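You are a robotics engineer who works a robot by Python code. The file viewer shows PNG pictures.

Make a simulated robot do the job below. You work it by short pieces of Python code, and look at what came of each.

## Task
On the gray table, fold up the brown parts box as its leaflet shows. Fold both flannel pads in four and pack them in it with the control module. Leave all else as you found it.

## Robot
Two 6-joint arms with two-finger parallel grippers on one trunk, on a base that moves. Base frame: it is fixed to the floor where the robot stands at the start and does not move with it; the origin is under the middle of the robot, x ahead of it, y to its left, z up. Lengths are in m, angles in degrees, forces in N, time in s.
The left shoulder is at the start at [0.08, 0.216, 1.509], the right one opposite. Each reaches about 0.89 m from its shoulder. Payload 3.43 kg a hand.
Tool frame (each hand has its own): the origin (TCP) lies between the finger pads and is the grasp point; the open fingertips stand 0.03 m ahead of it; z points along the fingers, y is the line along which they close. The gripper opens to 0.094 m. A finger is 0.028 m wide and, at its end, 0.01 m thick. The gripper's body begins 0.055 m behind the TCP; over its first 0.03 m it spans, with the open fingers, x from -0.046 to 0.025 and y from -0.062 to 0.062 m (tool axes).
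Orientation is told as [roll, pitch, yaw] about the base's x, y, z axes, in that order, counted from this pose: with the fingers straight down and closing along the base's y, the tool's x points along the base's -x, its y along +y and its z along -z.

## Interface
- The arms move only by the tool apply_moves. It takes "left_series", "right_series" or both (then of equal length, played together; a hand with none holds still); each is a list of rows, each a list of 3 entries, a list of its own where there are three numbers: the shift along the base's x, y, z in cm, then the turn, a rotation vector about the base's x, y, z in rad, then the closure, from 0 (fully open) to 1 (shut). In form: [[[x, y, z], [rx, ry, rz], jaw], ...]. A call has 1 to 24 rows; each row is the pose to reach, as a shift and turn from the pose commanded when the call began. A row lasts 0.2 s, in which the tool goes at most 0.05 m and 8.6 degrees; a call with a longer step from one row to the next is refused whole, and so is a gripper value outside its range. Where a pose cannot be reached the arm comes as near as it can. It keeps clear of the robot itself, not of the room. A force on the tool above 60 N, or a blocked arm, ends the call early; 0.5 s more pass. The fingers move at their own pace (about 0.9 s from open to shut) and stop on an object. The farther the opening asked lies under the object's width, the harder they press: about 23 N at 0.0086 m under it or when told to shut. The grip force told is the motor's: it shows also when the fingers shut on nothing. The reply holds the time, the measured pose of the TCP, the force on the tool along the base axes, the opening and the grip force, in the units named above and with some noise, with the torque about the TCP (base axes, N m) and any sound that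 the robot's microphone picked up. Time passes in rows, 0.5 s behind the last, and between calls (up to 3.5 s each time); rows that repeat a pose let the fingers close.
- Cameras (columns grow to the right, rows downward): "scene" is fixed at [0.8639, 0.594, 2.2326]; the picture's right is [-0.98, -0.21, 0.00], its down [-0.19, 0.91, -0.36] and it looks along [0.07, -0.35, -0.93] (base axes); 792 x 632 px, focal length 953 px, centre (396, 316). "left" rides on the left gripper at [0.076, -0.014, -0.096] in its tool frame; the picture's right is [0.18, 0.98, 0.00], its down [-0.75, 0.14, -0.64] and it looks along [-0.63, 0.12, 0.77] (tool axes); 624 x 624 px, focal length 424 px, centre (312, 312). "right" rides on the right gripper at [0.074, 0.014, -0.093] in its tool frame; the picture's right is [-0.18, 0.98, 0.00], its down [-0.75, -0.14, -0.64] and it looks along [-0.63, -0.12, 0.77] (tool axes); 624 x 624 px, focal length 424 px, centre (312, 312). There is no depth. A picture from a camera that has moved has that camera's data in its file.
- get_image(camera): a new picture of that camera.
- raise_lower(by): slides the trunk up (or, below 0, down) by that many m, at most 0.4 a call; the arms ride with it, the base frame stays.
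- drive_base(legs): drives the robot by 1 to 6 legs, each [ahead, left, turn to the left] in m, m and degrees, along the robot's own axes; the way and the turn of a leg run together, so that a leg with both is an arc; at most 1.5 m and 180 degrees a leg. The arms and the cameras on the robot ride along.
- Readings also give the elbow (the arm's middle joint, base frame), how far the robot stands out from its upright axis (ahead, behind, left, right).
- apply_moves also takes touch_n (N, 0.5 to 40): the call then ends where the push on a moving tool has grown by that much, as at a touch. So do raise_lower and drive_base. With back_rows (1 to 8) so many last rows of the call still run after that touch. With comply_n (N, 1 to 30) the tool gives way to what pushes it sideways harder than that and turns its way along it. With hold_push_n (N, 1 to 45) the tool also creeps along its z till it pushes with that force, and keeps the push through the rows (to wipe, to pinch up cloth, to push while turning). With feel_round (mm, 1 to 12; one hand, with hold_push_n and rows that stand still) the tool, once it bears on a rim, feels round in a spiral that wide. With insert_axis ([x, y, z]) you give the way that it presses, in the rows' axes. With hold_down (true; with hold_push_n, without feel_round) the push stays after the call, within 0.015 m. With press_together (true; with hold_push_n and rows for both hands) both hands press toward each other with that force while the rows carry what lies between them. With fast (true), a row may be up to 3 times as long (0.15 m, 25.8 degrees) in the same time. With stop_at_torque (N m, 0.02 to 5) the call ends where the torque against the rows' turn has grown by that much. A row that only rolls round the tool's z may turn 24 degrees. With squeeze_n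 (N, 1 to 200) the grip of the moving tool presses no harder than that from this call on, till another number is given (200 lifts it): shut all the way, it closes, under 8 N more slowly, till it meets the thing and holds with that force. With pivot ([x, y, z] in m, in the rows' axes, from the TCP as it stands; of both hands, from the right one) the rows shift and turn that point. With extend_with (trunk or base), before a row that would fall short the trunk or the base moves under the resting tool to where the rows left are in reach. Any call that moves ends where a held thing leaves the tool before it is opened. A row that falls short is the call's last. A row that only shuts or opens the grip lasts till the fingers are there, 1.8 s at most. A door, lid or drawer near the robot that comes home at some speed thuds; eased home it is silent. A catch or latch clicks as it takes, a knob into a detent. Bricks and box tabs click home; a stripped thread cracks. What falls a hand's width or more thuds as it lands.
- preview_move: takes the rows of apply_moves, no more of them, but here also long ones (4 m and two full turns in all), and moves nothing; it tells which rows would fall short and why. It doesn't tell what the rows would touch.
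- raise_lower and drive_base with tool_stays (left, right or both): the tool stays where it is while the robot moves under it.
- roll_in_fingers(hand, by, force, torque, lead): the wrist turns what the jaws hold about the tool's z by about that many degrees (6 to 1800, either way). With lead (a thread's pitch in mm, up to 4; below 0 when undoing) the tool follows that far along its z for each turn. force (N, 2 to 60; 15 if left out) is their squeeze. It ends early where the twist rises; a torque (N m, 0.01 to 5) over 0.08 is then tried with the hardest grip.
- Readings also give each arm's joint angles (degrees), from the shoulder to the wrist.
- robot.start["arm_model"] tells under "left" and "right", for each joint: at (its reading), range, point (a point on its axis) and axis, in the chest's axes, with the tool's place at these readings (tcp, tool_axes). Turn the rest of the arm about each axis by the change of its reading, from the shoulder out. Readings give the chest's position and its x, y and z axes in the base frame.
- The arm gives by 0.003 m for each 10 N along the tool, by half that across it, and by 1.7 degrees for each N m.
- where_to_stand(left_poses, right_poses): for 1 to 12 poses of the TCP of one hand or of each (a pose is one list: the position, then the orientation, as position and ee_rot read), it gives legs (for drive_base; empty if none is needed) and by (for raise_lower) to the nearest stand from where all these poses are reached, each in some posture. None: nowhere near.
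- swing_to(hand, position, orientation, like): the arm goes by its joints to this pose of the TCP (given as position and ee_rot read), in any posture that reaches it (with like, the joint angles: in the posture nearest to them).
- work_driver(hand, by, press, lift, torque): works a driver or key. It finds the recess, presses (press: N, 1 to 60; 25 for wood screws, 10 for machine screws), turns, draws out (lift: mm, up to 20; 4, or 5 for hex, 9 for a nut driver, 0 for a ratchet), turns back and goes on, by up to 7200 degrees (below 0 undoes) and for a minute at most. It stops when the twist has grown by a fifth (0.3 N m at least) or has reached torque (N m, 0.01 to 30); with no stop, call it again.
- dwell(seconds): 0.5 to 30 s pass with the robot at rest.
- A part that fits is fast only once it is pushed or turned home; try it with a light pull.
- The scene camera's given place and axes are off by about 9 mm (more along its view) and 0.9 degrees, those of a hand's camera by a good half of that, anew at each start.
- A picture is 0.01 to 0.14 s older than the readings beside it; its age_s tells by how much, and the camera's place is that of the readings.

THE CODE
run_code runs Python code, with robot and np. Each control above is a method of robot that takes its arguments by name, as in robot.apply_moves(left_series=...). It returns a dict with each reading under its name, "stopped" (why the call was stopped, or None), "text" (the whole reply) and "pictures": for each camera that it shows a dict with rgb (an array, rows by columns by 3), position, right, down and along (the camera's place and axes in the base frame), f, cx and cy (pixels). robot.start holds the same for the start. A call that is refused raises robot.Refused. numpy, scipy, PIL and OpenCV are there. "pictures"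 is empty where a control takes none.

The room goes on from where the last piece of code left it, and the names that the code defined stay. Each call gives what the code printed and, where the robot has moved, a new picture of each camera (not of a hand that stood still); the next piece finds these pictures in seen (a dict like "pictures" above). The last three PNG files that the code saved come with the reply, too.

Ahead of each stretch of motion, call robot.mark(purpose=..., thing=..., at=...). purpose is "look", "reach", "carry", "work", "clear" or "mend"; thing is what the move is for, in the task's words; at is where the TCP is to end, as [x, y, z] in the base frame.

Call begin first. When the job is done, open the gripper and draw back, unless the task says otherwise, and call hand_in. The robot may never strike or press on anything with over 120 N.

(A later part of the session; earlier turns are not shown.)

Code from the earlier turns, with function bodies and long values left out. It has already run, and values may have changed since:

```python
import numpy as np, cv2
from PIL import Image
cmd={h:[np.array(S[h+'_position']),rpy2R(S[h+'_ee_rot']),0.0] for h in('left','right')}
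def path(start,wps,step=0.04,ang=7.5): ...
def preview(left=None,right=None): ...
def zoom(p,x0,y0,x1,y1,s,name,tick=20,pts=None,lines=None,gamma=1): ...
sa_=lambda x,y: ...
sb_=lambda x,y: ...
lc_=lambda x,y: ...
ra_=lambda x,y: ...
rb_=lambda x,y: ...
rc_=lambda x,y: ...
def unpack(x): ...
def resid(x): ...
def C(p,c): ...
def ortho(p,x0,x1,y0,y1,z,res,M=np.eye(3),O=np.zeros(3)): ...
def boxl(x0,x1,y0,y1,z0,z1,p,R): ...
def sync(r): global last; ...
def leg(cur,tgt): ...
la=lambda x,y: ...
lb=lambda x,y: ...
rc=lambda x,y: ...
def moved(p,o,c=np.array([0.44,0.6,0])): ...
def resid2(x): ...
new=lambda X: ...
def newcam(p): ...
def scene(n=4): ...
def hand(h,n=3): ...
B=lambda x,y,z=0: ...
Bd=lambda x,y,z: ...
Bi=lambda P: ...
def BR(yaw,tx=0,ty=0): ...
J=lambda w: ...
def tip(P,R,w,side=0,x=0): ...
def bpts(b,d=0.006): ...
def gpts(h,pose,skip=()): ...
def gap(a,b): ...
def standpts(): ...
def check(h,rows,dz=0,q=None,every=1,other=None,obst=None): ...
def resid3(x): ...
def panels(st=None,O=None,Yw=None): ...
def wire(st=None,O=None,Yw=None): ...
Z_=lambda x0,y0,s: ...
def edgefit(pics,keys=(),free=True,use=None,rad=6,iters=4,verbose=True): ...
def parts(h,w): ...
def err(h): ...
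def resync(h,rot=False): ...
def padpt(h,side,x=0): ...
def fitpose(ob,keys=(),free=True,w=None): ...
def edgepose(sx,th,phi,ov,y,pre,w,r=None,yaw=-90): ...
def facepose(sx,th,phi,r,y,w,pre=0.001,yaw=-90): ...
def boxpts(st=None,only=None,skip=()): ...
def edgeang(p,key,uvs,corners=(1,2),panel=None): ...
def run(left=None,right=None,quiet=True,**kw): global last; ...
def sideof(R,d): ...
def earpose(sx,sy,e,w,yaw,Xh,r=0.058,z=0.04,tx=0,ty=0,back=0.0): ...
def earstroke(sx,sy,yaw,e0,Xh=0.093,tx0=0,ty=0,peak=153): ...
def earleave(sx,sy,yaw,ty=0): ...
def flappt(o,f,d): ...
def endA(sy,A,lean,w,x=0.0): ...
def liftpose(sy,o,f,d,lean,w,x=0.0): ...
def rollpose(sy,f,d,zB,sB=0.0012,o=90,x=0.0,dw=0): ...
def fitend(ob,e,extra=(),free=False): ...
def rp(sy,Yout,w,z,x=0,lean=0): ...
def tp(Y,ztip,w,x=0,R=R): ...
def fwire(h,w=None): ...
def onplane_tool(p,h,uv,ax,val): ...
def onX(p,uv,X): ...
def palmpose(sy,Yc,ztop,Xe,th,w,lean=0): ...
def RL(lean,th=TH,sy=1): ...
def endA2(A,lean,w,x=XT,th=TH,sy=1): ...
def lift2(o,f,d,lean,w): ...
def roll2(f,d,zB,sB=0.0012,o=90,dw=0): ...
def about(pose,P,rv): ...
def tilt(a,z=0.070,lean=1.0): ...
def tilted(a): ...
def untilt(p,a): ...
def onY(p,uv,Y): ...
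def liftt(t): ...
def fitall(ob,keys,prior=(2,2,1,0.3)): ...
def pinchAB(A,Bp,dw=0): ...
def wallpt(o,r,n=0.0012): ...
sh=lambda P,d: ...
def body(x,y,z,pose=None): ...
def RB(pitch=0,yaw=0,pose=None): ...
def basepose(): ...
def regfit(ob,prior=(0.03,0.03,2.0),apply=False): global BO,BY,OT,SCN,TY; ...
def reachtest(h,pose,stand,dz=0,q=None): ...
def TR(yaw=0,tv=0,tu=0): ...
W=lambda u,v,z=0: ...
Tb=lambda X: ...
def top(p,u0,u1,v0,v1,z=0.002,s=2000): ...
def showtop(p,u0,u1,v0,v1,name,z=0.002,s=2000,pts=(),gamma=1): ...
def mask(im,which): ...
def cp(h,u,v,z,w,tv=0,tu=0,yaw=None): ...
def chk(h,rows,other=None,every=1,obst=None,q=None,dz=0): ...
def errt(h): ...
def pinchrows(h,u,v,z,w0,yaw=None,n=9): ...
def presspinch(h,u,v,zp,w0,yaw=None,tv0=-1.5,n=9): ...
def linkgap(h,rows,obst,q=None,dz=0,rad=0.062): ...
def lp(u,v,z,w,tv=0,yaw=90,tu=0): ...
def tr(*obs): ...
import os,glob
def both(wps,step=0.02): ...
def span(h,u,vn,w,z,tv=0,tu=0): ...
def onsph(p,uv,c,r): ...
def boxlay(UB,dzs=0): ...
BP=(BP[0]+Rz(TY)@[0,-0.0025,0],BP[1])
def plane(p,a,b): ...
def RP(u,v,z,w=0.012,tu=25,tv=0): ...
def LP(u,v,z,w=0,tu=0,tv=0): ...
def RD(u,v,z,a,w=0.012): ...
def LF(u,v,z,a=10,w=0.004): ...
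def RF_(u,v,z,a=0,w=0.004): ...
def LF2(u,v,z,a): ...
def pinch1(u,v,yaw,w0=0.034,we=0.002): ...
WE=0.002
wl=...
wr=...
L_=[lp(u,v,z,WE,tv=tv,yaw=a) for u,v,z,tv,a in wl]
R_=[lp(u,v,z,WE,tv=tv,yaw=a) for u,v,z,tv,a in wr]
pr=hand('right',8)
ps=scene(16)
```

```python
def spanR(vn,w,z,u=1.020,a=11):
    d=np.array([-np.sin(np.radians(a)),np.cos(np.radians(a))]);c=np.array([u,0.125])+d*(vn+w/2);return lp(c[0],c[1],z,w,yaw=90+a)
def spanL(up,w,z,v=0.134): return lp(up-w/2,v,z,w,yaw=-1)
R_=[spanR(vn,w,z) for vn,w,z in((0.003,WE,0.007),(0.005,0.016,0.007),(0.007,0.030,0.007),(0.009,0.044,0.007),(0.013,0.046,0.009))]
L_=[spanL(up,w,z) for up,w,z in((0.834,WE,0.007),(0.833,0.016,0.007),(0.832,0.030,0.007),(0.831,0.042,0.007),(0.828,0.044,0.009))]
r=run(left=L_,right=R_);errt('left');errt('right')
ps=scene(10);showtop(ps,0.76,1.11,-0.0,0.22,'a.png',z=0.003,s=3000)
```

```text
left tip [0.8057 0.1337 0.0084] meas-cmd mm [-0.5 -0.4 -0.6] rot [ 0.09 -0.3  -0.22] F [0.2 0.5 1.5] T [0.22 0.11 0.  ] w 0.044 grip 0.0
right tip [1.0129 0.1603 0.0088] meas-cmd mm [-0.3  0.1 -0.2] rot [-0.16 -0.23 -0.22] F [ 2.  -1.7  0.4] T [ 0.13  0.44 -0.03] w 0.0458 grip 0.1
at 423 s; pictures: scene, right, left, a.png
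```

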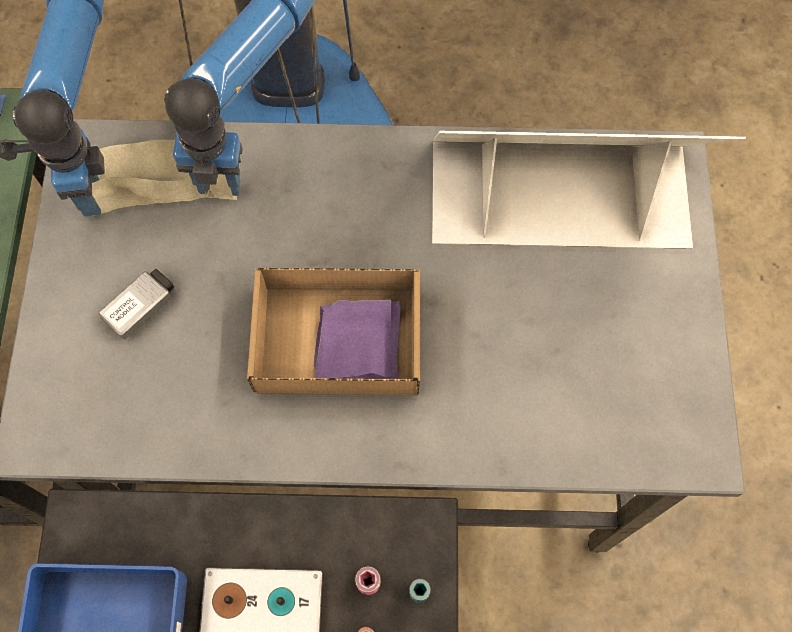

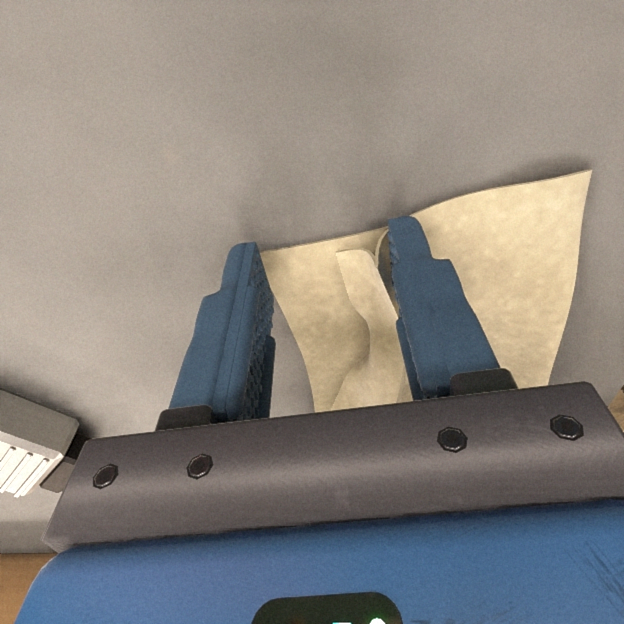

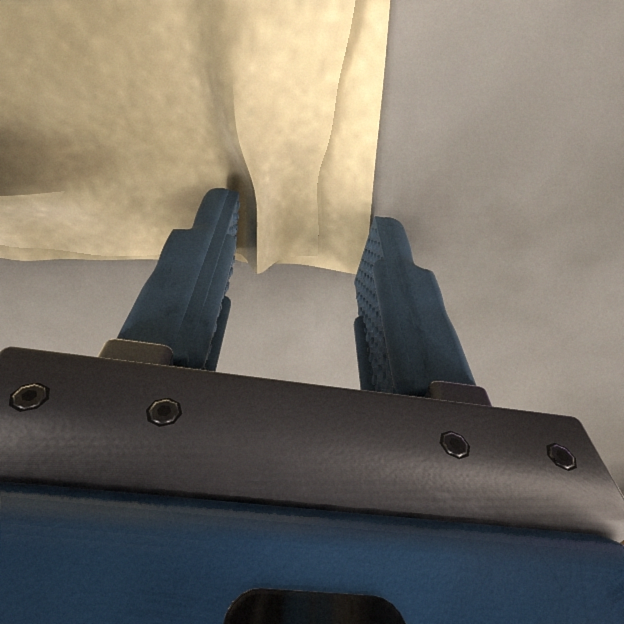

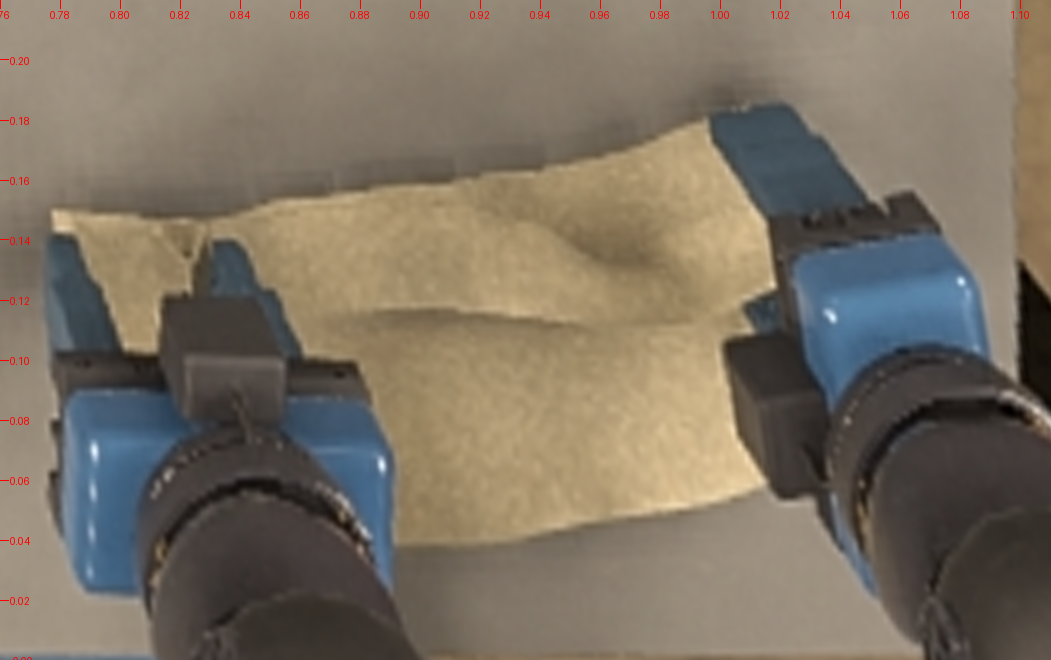

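```python
def spanR(vn,w,z,u=1.019,a=11,tv=0):
    d=np.array([-np.sin(np.radians(a)),np.cos(np.radians(a))]);c=np.array([u,0.125])+d*(vn+w/2);return lp(c[0],c[1],z,w,yaw=90+a,tv=tv)
def spanL(up,w,z,v=0.133,tu=0): return lp(up-w/2,v,z,w,yaw=-1,tu=tu)
R_=[spanR(0.012,w,z,tv=-0.3) for w,z in((0.034,0.013),(0.02,0.014),(0.009,0.014),(0.009,0.012),(0.009,0.005),(0.009,0.0),(0.009,-0.0013))]
L_=[spanL(0.829,w,z,tu=0.3) for w,z in((0.036,0.012),(0.027,0.013),(0.018,0.013),(0.018,0.011),(0.018,0.005),(0.018,0.0),(0.018,-0.0013))]
robot.mark(purpose='mend',thing='cream flannel pad (smooth the corners)',at=list(map(float,L_[-1][0])))
r=run(left=L_,right=R_);errt('left');errt('right')
R_=[spanR(0.012,w,-0.001,tv=-0.3) for w in (0.015,0.021,0.027,0.032,0.037)]
L_=[spanL(0.829,w,-0.001,tu=0.3) for w in (0.023,0.028,0.033,0.037,0.041)]
r=run(left=L_,right=R_);errt('left');errt('right')
ps=scene(10);showtop(ps,0.76,1.11,-0.0,0.22,'a.png',z=0.003,s=3000)
```

```text
left tip [0.82   0.1331 0.0016] meas-cmd mm [-0.1 -0.   2.9] rot [ 0.2  -0.2  -0.22] F [-0.9  0.8  7.6] T [-0.15  0.13  0.11] w 0.0181 grip 0.0
right tip [1.0155 0.1406 0.0015] meas-cmd mm [-0.5 -0.6  2.8] rot [ 0.07 -0.34 -0.22] F [ 1.2 -0.5  4.8] T [ 0.1   0.33 -0.04] w 0.0081 grip 0.1
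left tip [0.8096 0.1335 0.0016] meas-cmd mm [0.9 0.5 2.6] rot [-0.   -0.4  -0.12] F [ 1.4 -0.   6.8] T [ 0.12 -0.12  0.36] w 0.0404 grip 0.0
right tip [1.0131 0.1533 0.0014] meas-cmd mm [-0.2 -1.7  2.4] rot [ 0.15 -0.22 -0.22] F [ 1.2 -3.   6.5] T [ 0.07  0.29 -0.08] w 0.0365 grip 0.1
at 426 s; pictures: scene, right, left, a.png
```

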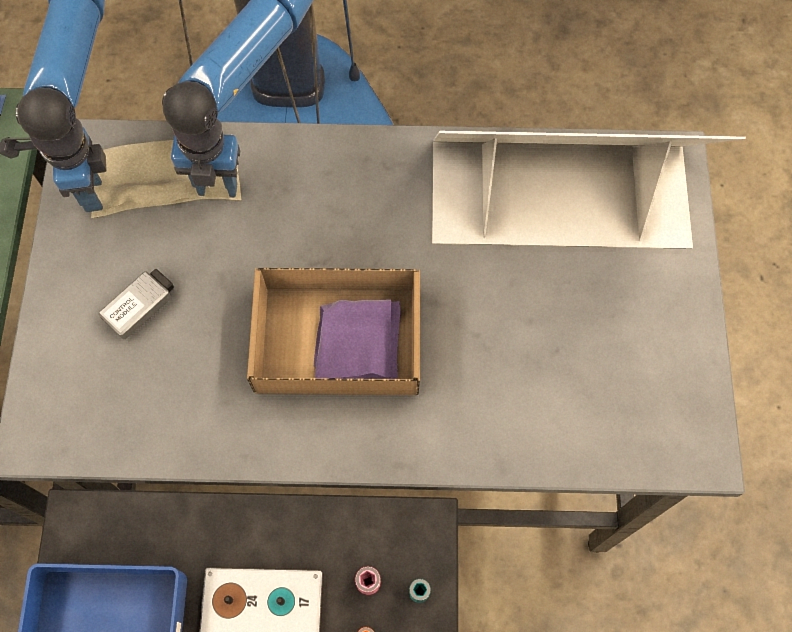

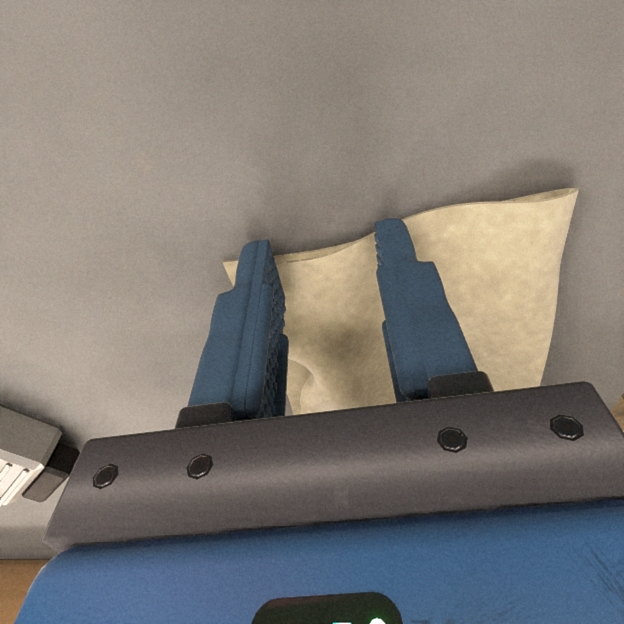

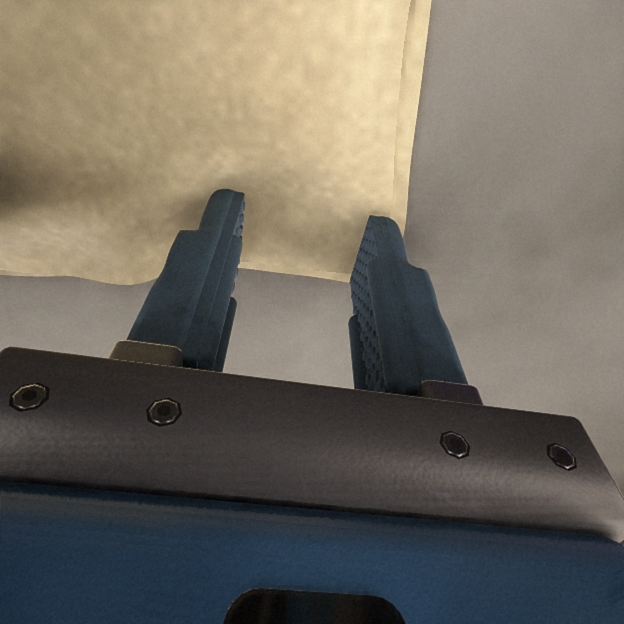

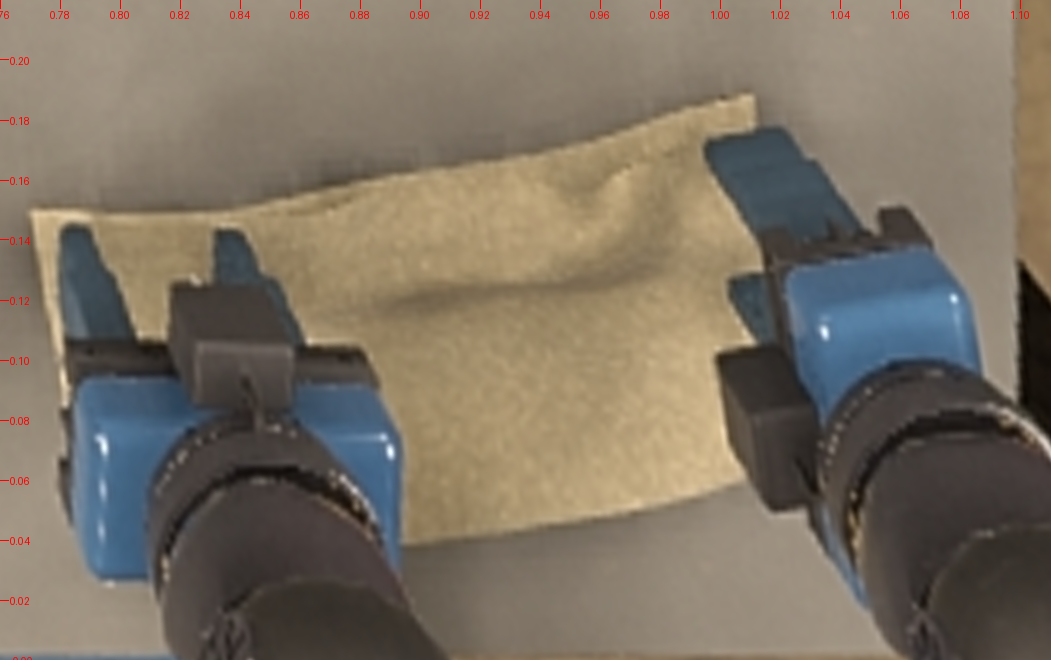

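```python
L_=[spanL(0.829+du,0.041,z) for du,z in((0.005,-0.0008),(0.009,-0.0005),(0.010,0.007),(0.013,0.022))]
L_+=path(L_[-1],[lp(0.86,0.118,0.046,0.066,yaw=4),lp(0.905,0.10,0.04,0.088,yaw=9)],step=0.026)
R_=[spanR(0.012,0.037,z) for z in(-0.001,-0.001,0.008,0.026)]
R_+=path(R_[-1],[lp(1.07,0.135,0.09,0.037,tv=-12,yaw=96),lp(1.15,0.10,0.15,0.037,tv=-25,yaw=90,tu=4)],step=0.036)
print(len(L_),len(R_));chk('left',L_,other=R_,every=2)
n=max(len(L_),len(R_));preview(left=L_+[L_[-1]]*(n-len(L_)),right=R_+[R_[-1]]*(n-len(R_)))
robot.mark(purpose='reach',thing='cream flannel pad (second fold)',at=list(map(float,lp(0.905,0.10,0,0.088,yaw=9)[0])))
r=run(left=L_,right=R_);errt('left')
ps=scene(12);showtop(ps,0.76,1.11,-0.0,0.22,'a.png',z=0.003,s=3000)
pl=hand('left',4);showtop(pl,0.76,1.11,-0.0,0.22,'b.png',z=0.003,s=3000)
```

```text
8 11
0 [ 0.814  0.133 -0.001] q[-29.  20.  76.   0. -96.  27.] e0.000 stand0.296 low-0.001 other(0.099, 'body', 'blk')
2 [0.818 0.133 0.007] q[-29.  20.  76.   0. -97.  28.] e0.000 stand0.301 low0.007 other(0.094, 'body', 'blk')
4 [0.841 0.125 0.034] q[ -32.   21.   80.    0. -101.   33.] e0.000 stand0.323 low0.034 other(0.092, 'body', 'blk')
6 [0.882 0.109 0.043] q[ -37.   23.   79.    0. -102.   43.] e0.000 stand0.362 low0.043 other(0.087, 'body', 'blk')
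7 [0.905 0.1   0.04 ] q[ -40.   24.   76.    0. -101.   48.] e0.000 stand0.378 low0.040 other(0.08, 'body', 'blk')
every row is in reach
left tip [0.9053 0.0994 0.0397] meas-cmd mm [ 0.3 -0.7 -0.3] rot [ 0.2   0.03 -0.02] F [-1.   1.3 -0.4] T [-0.08  0.09 -0.03] w 0.0883 grip 0.1
at 429 s; pictures: scene, right, left, a.png, b.png
```

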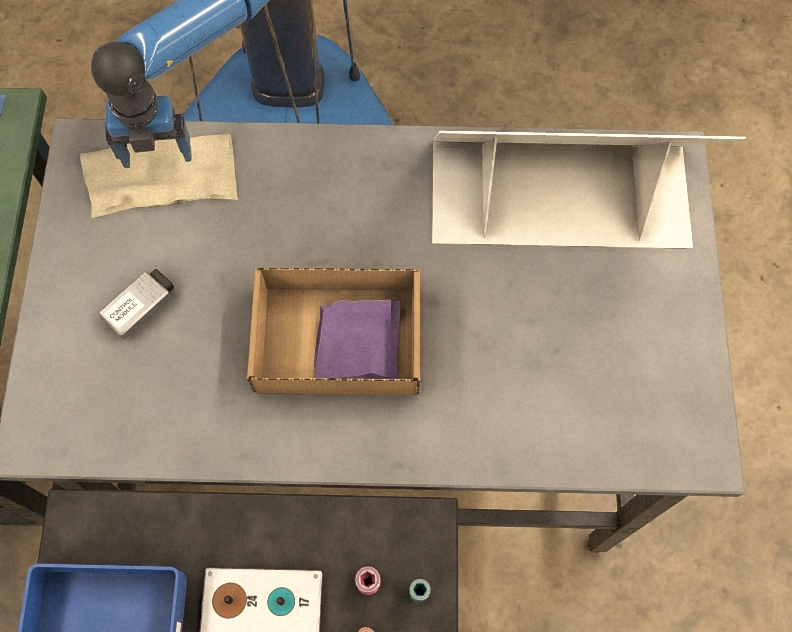

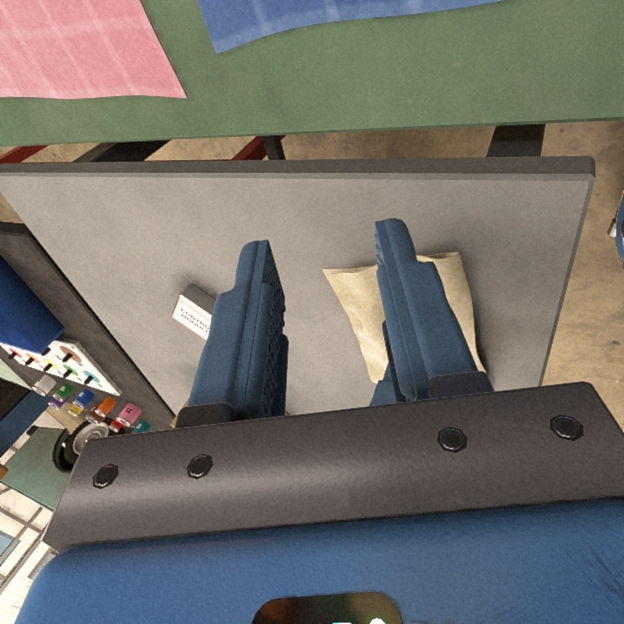

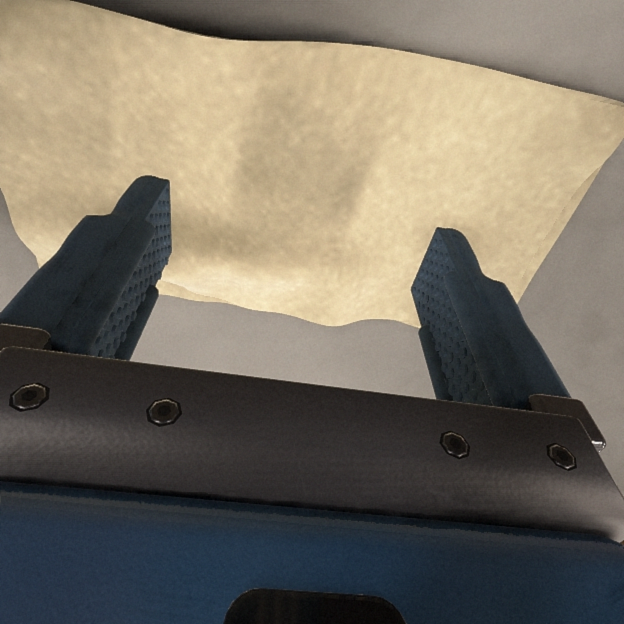

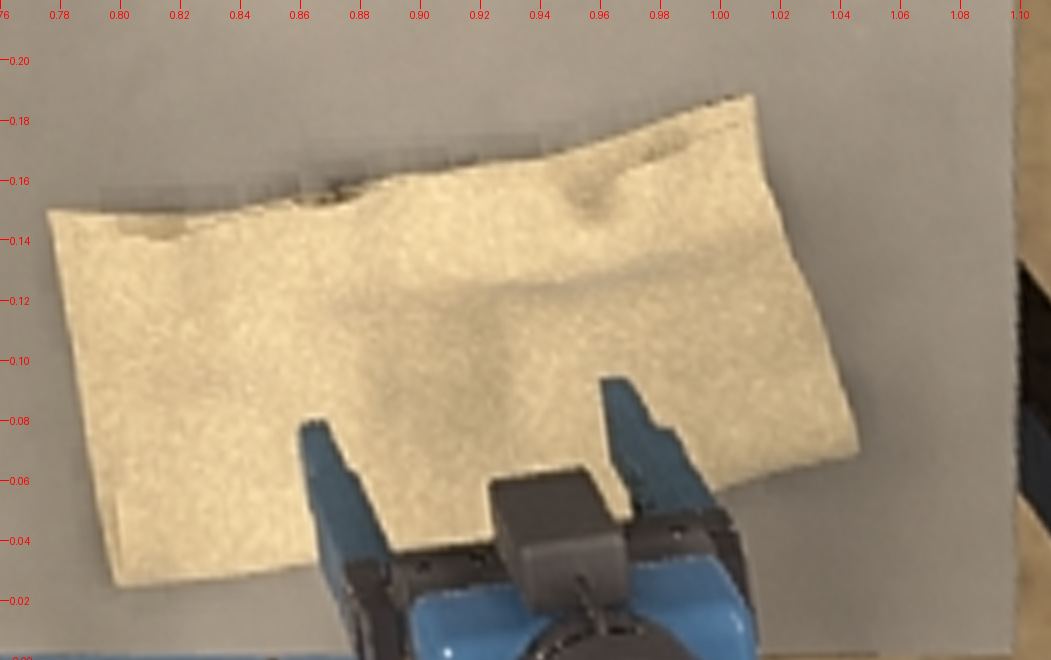

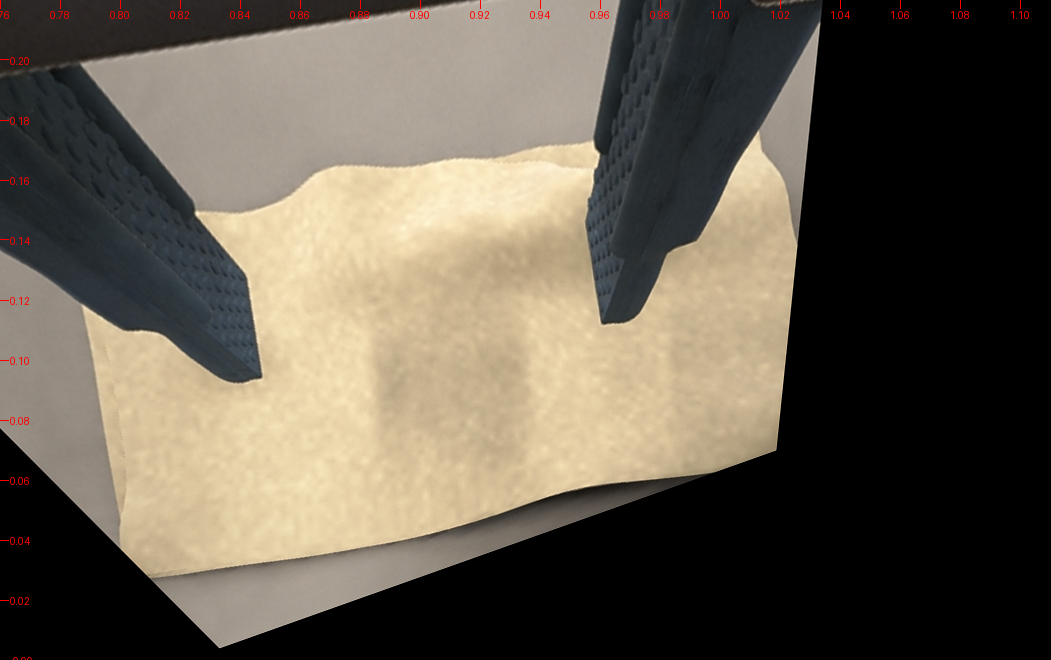

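```python
UC,VC,YC,W0=0.909,0.098,11,0.088
rows=[lp(UC-0.002,VC+0.001,0.024,W0,yaw=10.5)]+[lp(UC,VC,z,W0,yaw=YC,tu=-0.15) for z in (0.011,0.003,-0.001,-0.0023,-0.0025)]
r=run(left=rows);errt('left')
robot.mark(purpose='work',thing='cream flannel pad (pinch both layers, second fold)',at=list(map(float,rows[-1][0])))
rows=[lp(UC,VC,-0.0025,w,yaw=YC,tu=-0.15) for w in np.linspace(W0,0.058,6)[1:]]
r=run(left=rows);errt('left')
ps=scene(12);showtop(ps,0.76,1.11,-0.0,0.22,'a.png',z=0.003,s=3000)
```

```text
left tip [0.9087 0.0982 0.0009] meas-cmd mm [-0.2  0.1  3.4] rot [0.12 0.07 0.08] F [-2.6 -2.5 11.7] T [0.19 0.1  0.36] w 0.0884 grip 0.1
left tip [0.9094 0.0982 0.0009] meas-cmd mm [0.5 0.1 3.4] rot [0.31 0.11 0.18] F [-1.9 -0.1 10.5] T [0.2  0.11 0.14] w 0.0573 grip 0.1
at 433 s; pictures: scene, left, a.png
```

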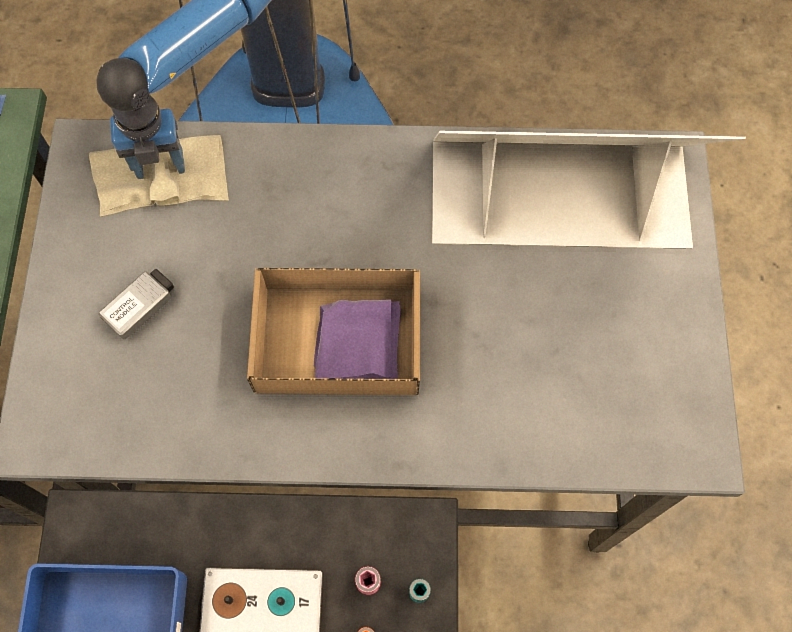

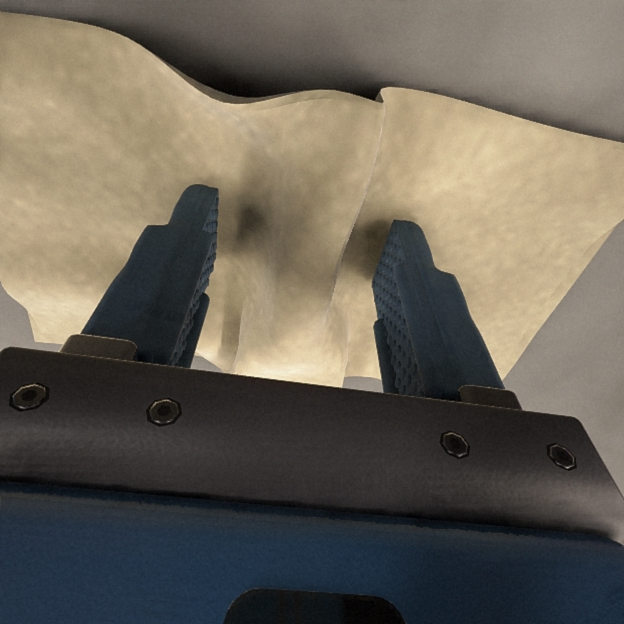

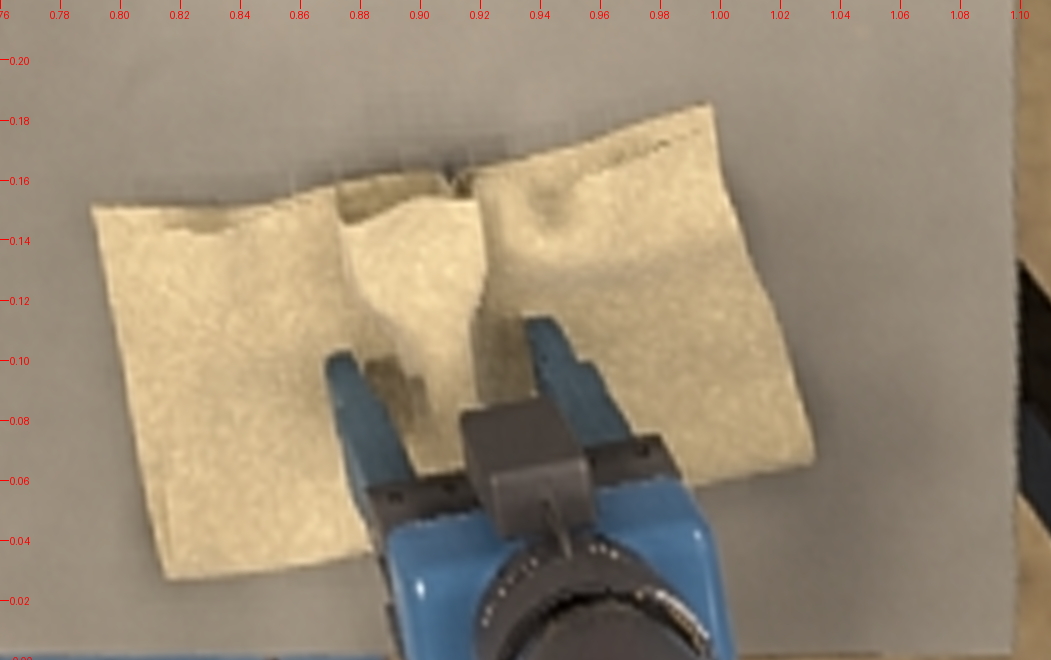

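```python
rows=[lp(UC,VC,-0.0021,w,yaw=YC,tu=-0.15) for w in np.linspace(0.058,0.028,6)[1:]]
r=run(left=rows);errt('left')
ps=scene(16);showtop(ps,0.79,1.05,0.02,0.2,'a.png',z=0.003,s=4000)
```

```text
left tip [0.9092 0.0984 0.001 ] meas-cmd mm [0.2 0.3 3.1] rot [ 0.04 -0.05 -0.02] F [-0.   0.5  8.1] T [0.12 0.09 0.13] w 0.0275 grip 0.8
at 436 s; pictures: scene, left, a.png
```

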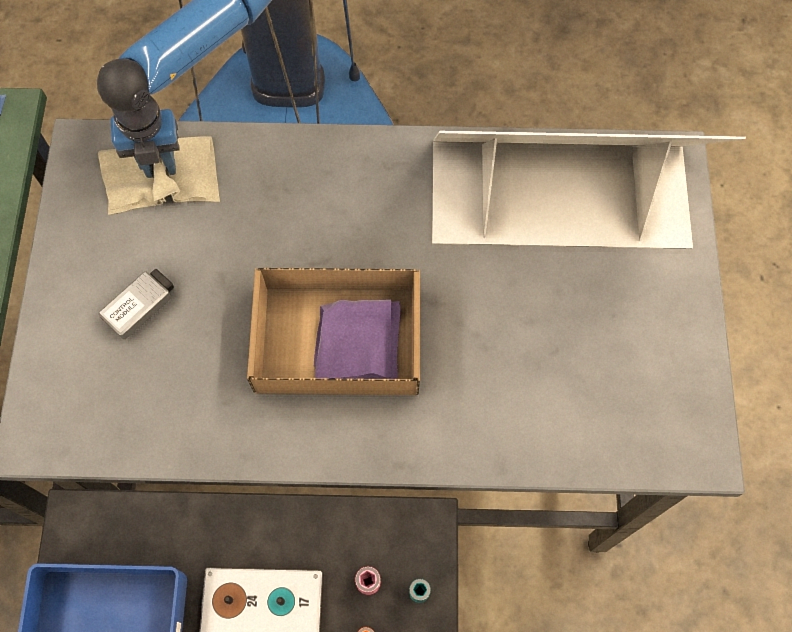

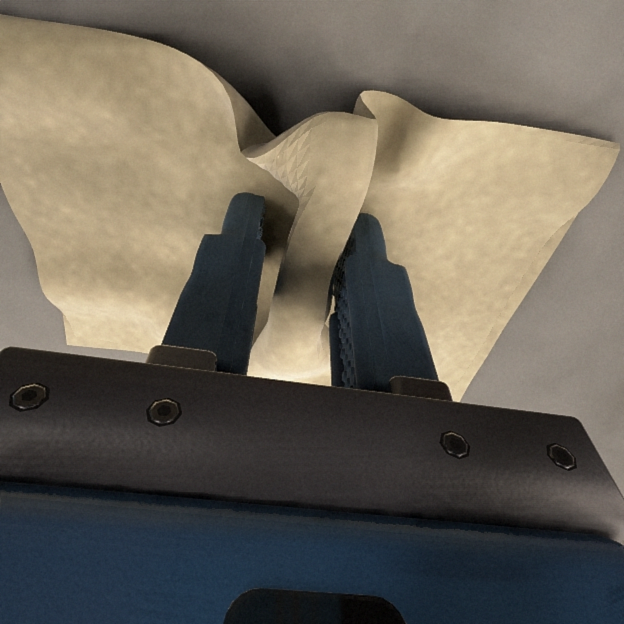

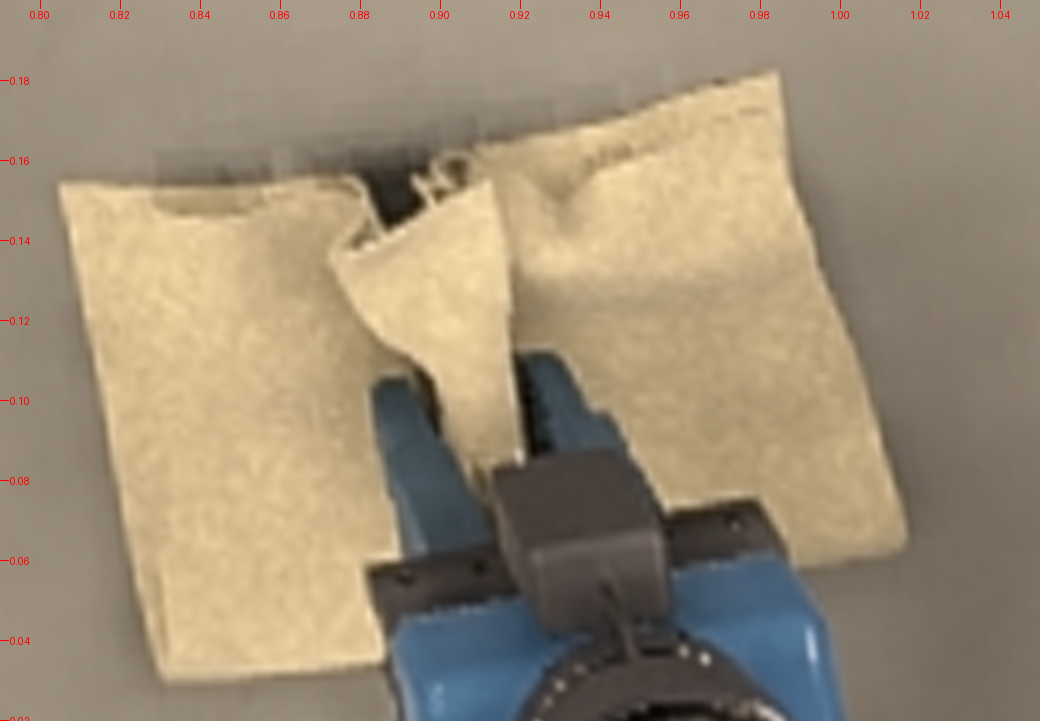

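```python
rows=[lp(UC,VC,z,w,yaw=YC) for w,z in((0.022,-0.001),(0.017,0.0002),(0,0.001),(0,0.002),(0,0.0035))]
r=run(left=rows);errt('left')
ps=scene(16);showtop(ps,0.79,1.05,0.02,0.2,'a.png',z=0.003,s=4000)
```

```text
left tip [0.9086 0.0977 0.0031] meas-cmd mm [-0.5 -0.4 -0.4] rot [ 0.14 -0.18  0.08] F [0.1 0.1 1. ] T [-0.04  0.13  0.  ] w 0.0066 grip 13.0
at 437 s; pictures: scene, left, a.png
```

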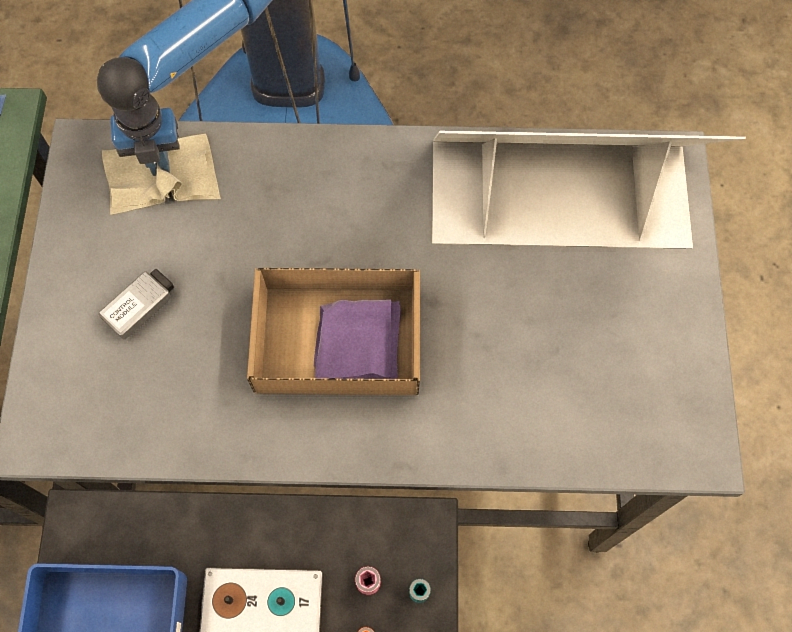

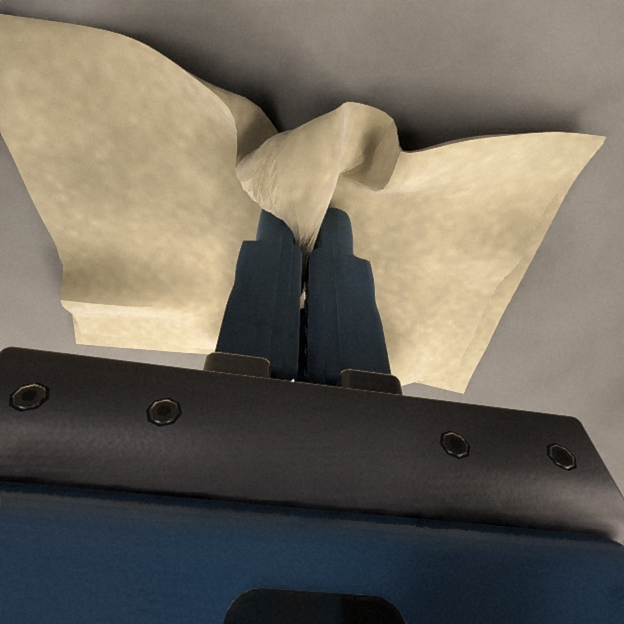

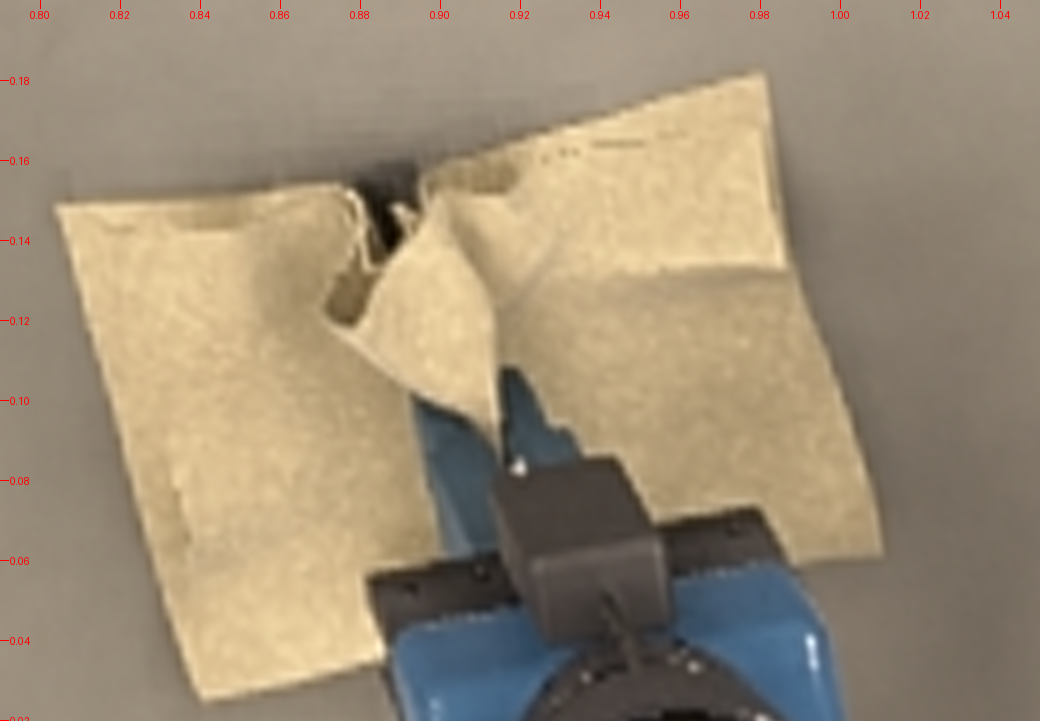

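```python
ps_a=ps
rows=[lp(UC,VC,z,0,yaw=YC) for z in (0.006,0.010,0.015,0.021,0.028,0.035)]
r=run(left=rows);errt('left')
ps=scene(16)
zoom(ps_a,90,125,240,220,6,'a.png',gamma=0.9);zoom(ps,90,125,240,220,6,'b.png',gamma=0.9)
Image.fromarray(np.vstack([np.array(Image.open('a.png')),np.array(Image.open('b.png'))])).save('c.png');os.remove('a.png');os.remove('b.png')
```

```text
left tip [0.909  0.0978 0.0345] meas-cmd mm [-0.1 -0.2 -0.5] rot [ 0.14 -0.18  0.08] F [-1.   0.2  1.4] T [ 0.09 -0.11  0.18] w 0.0065 grip 12.2
at 439 s; pictures: scene, left, c.png
```

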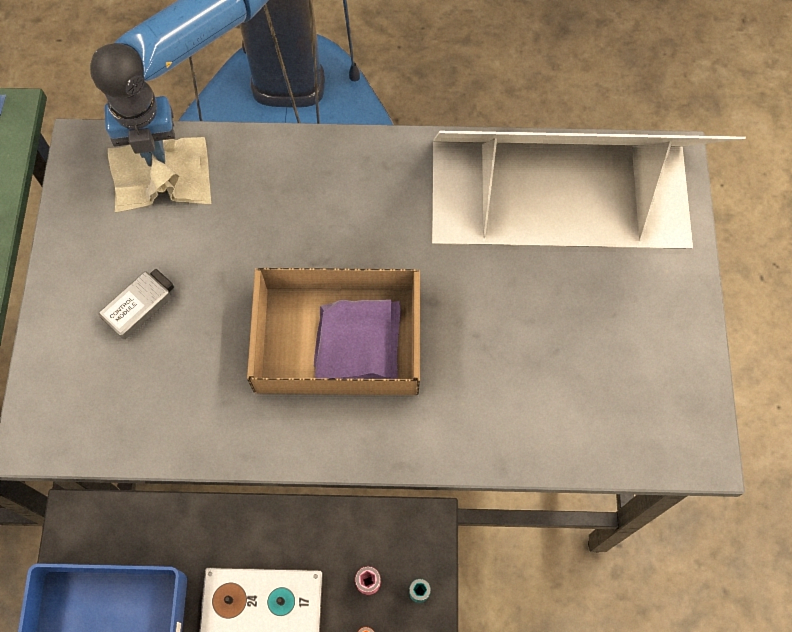

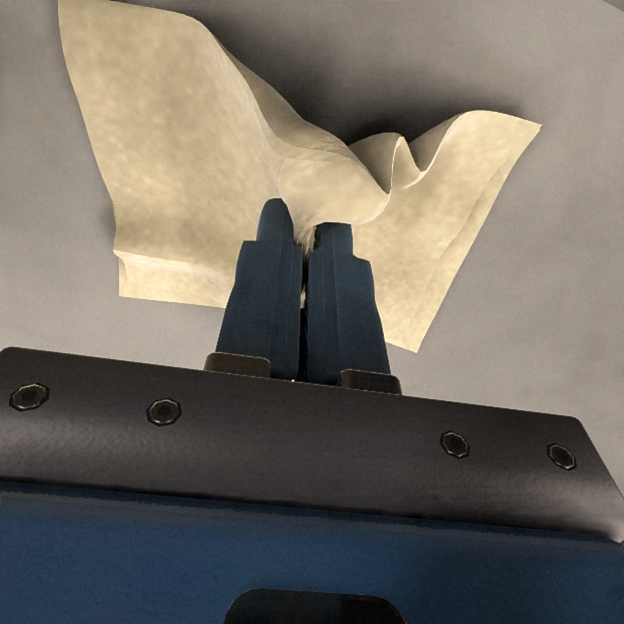

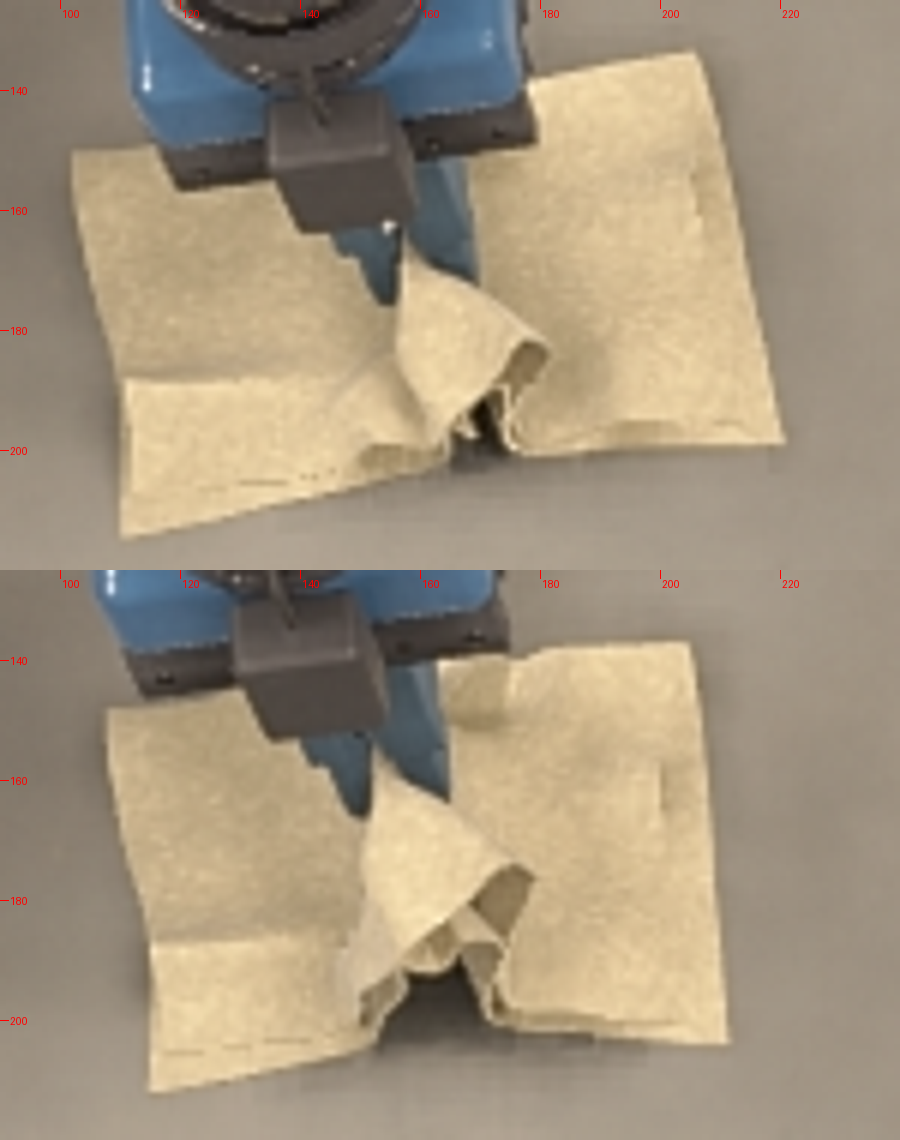

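```python
rows=[lp(UC+du,VC+dv,z,0,yaw=a,tv=tv) for du,dv,z,a,tv in ((0,0,0.045,11,-1),(0,0,0.057,11,-3),(0,0.001,0.070,11,-5),(-0.001,0.002,0.084,11,-8),(-0.003,0.005,0.099,12,-11),(-0.007,0.010,0.114,15,-14))]
preview(left=rows)
robot.mark(purpose='carry',thing='cream flannel pad',at=list(map(float,lp(0.568,0.368,0.035,0,tv=-26)[0])))
r=run(left=rows);errt('left')
ps=scene(16);zoom(ps,95,100,225,220,7,'a.png',gamma=0.9)
```

```text
every row is in reach
left tip [0.9015 0.1076 0.1138] meas-cmd mm [-0.7 -0.5 -0.2] rot [ 0.16 -0.27  0.07] F [-0.7 -0.7  1. ] T [ 0.07 -0.19  0.04] w 0.0065 grip 12.5
at 442 s; pictures: scene, left, a.png
```

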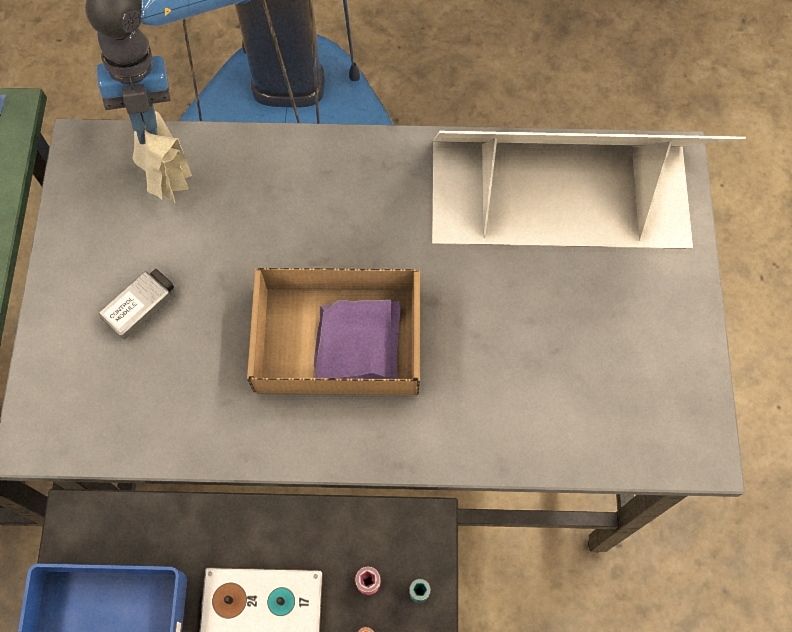

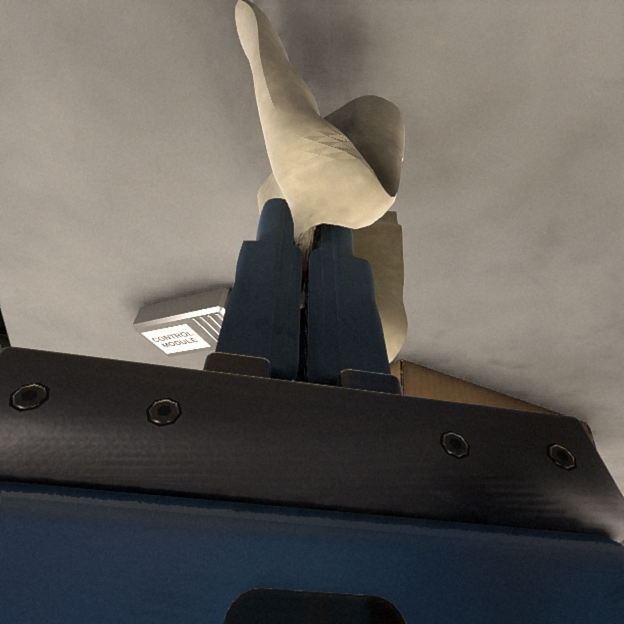

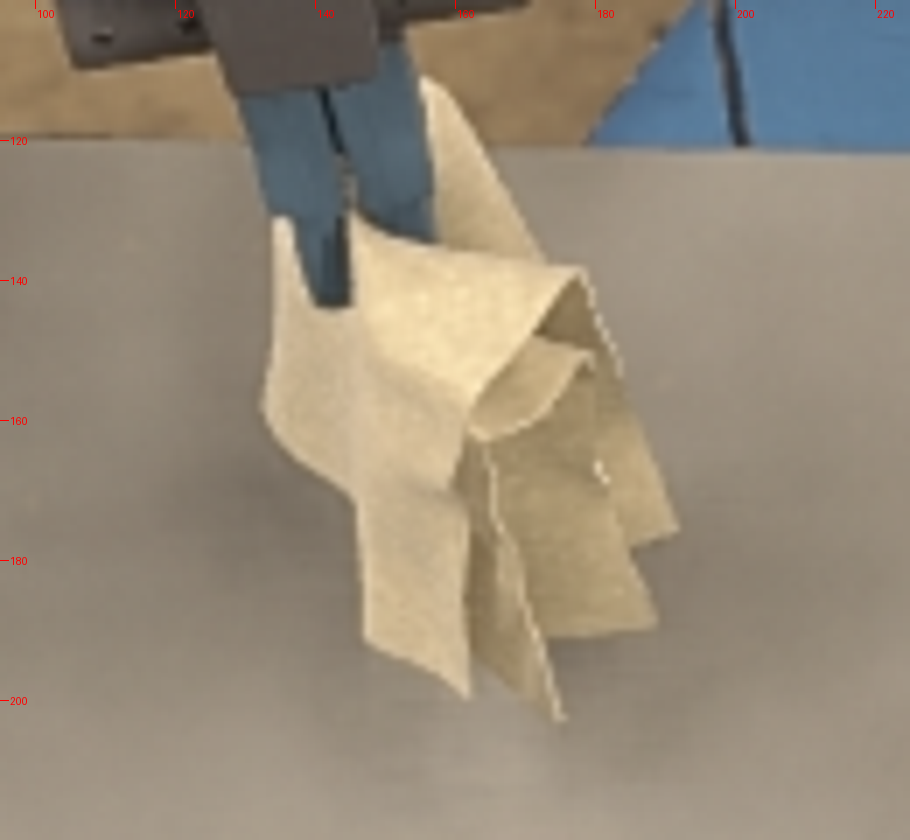

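```python
UB=0.570
rows=path(cmd['left'],[lp(0.875,0.128,0.142,0,yaw=24,tv=-18),lp(0.79,0.185,0.175,0,yaw=50,tv=-23),lp(0.67,0.27,0.195,0,yaw=80,tv=-27),lp(0.605,0.335,0.20,0,tv=-31)]+[lp(UB,v,z,0,tv=tv) for v,z,tv in ((0.40,0.202,-38),(0.45,0.199,-46),(0.49,0.191,-53),(0.508,0.174,-57))],step=0.036,ang=8.2)
print(len(rows));chk('left',rows,obst=BP,every=3);preview(left=rows)
r=run(left=rows);errt('left')
ps=scene(10);zoom(ps,280,310,440,450,6,'b.png',gamma=1)
```

```text
21
0 [0.889 0.118 0.128] q[ -42.   20.   98.  -11. -105.   57.] e0.000 stand0.368 low0.123 box(0.239, 'f+', 'oL')
3 [0.833 0.157 0.158] q[ -34.   19.  105.  -12. -106.   66.] e0.000 stand0.313 low0.152 box(0.19, 'f+', 'oL')
6 [0.766 0.202 0.179] q[ -25.   19.  107.  -10. -104.   76.] e0.000 stand0.252 low0.173 box(0.146, 'f-', 'oL')
9 [0.694 0.253 0.191] q[ -14.   22.  104.   -6. -100.   85.] e0.000 stand0.183 low0.185 box(0.128, 'f-', 'oL')
12 [0.627 0.313 0.198] q[ -5.  27.  96.  -2. -93.  91.] e0.000 stand0.133 low0.193 box(0.12, 'f+', 'wF')
15 [0.57  0.4   0.202] q[  2.  35.  79.   1. -76.  88.] e0.000 stand0.119 low0.196 box(0.138, 'f+', 'iR')
18 [0.57  0.47  0.195] q[  1.  40.  63.   1. -53.  88.] e0.000 stand0.119 low0.187 box(0.116, 'f+', 'wN')
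20 [0.57  0.508 0.174] q[  1.  44.  47.   2. -34.  87.] e0.000 stand0.107 low0.166 box(0.095, 'f+', 'wN')
every row is in reach
left tip [0.5691 0.508  0.1734] meas-cmd mm [-0.8  0.  -0.6] rot [0.1  0.2  0.08] F [ 1.1  1.8 -0.2] T [-0.05 -0.15  0.24] w 0.0065 grip 12.3
at 448 s; pictures: scene, left, b.png
```

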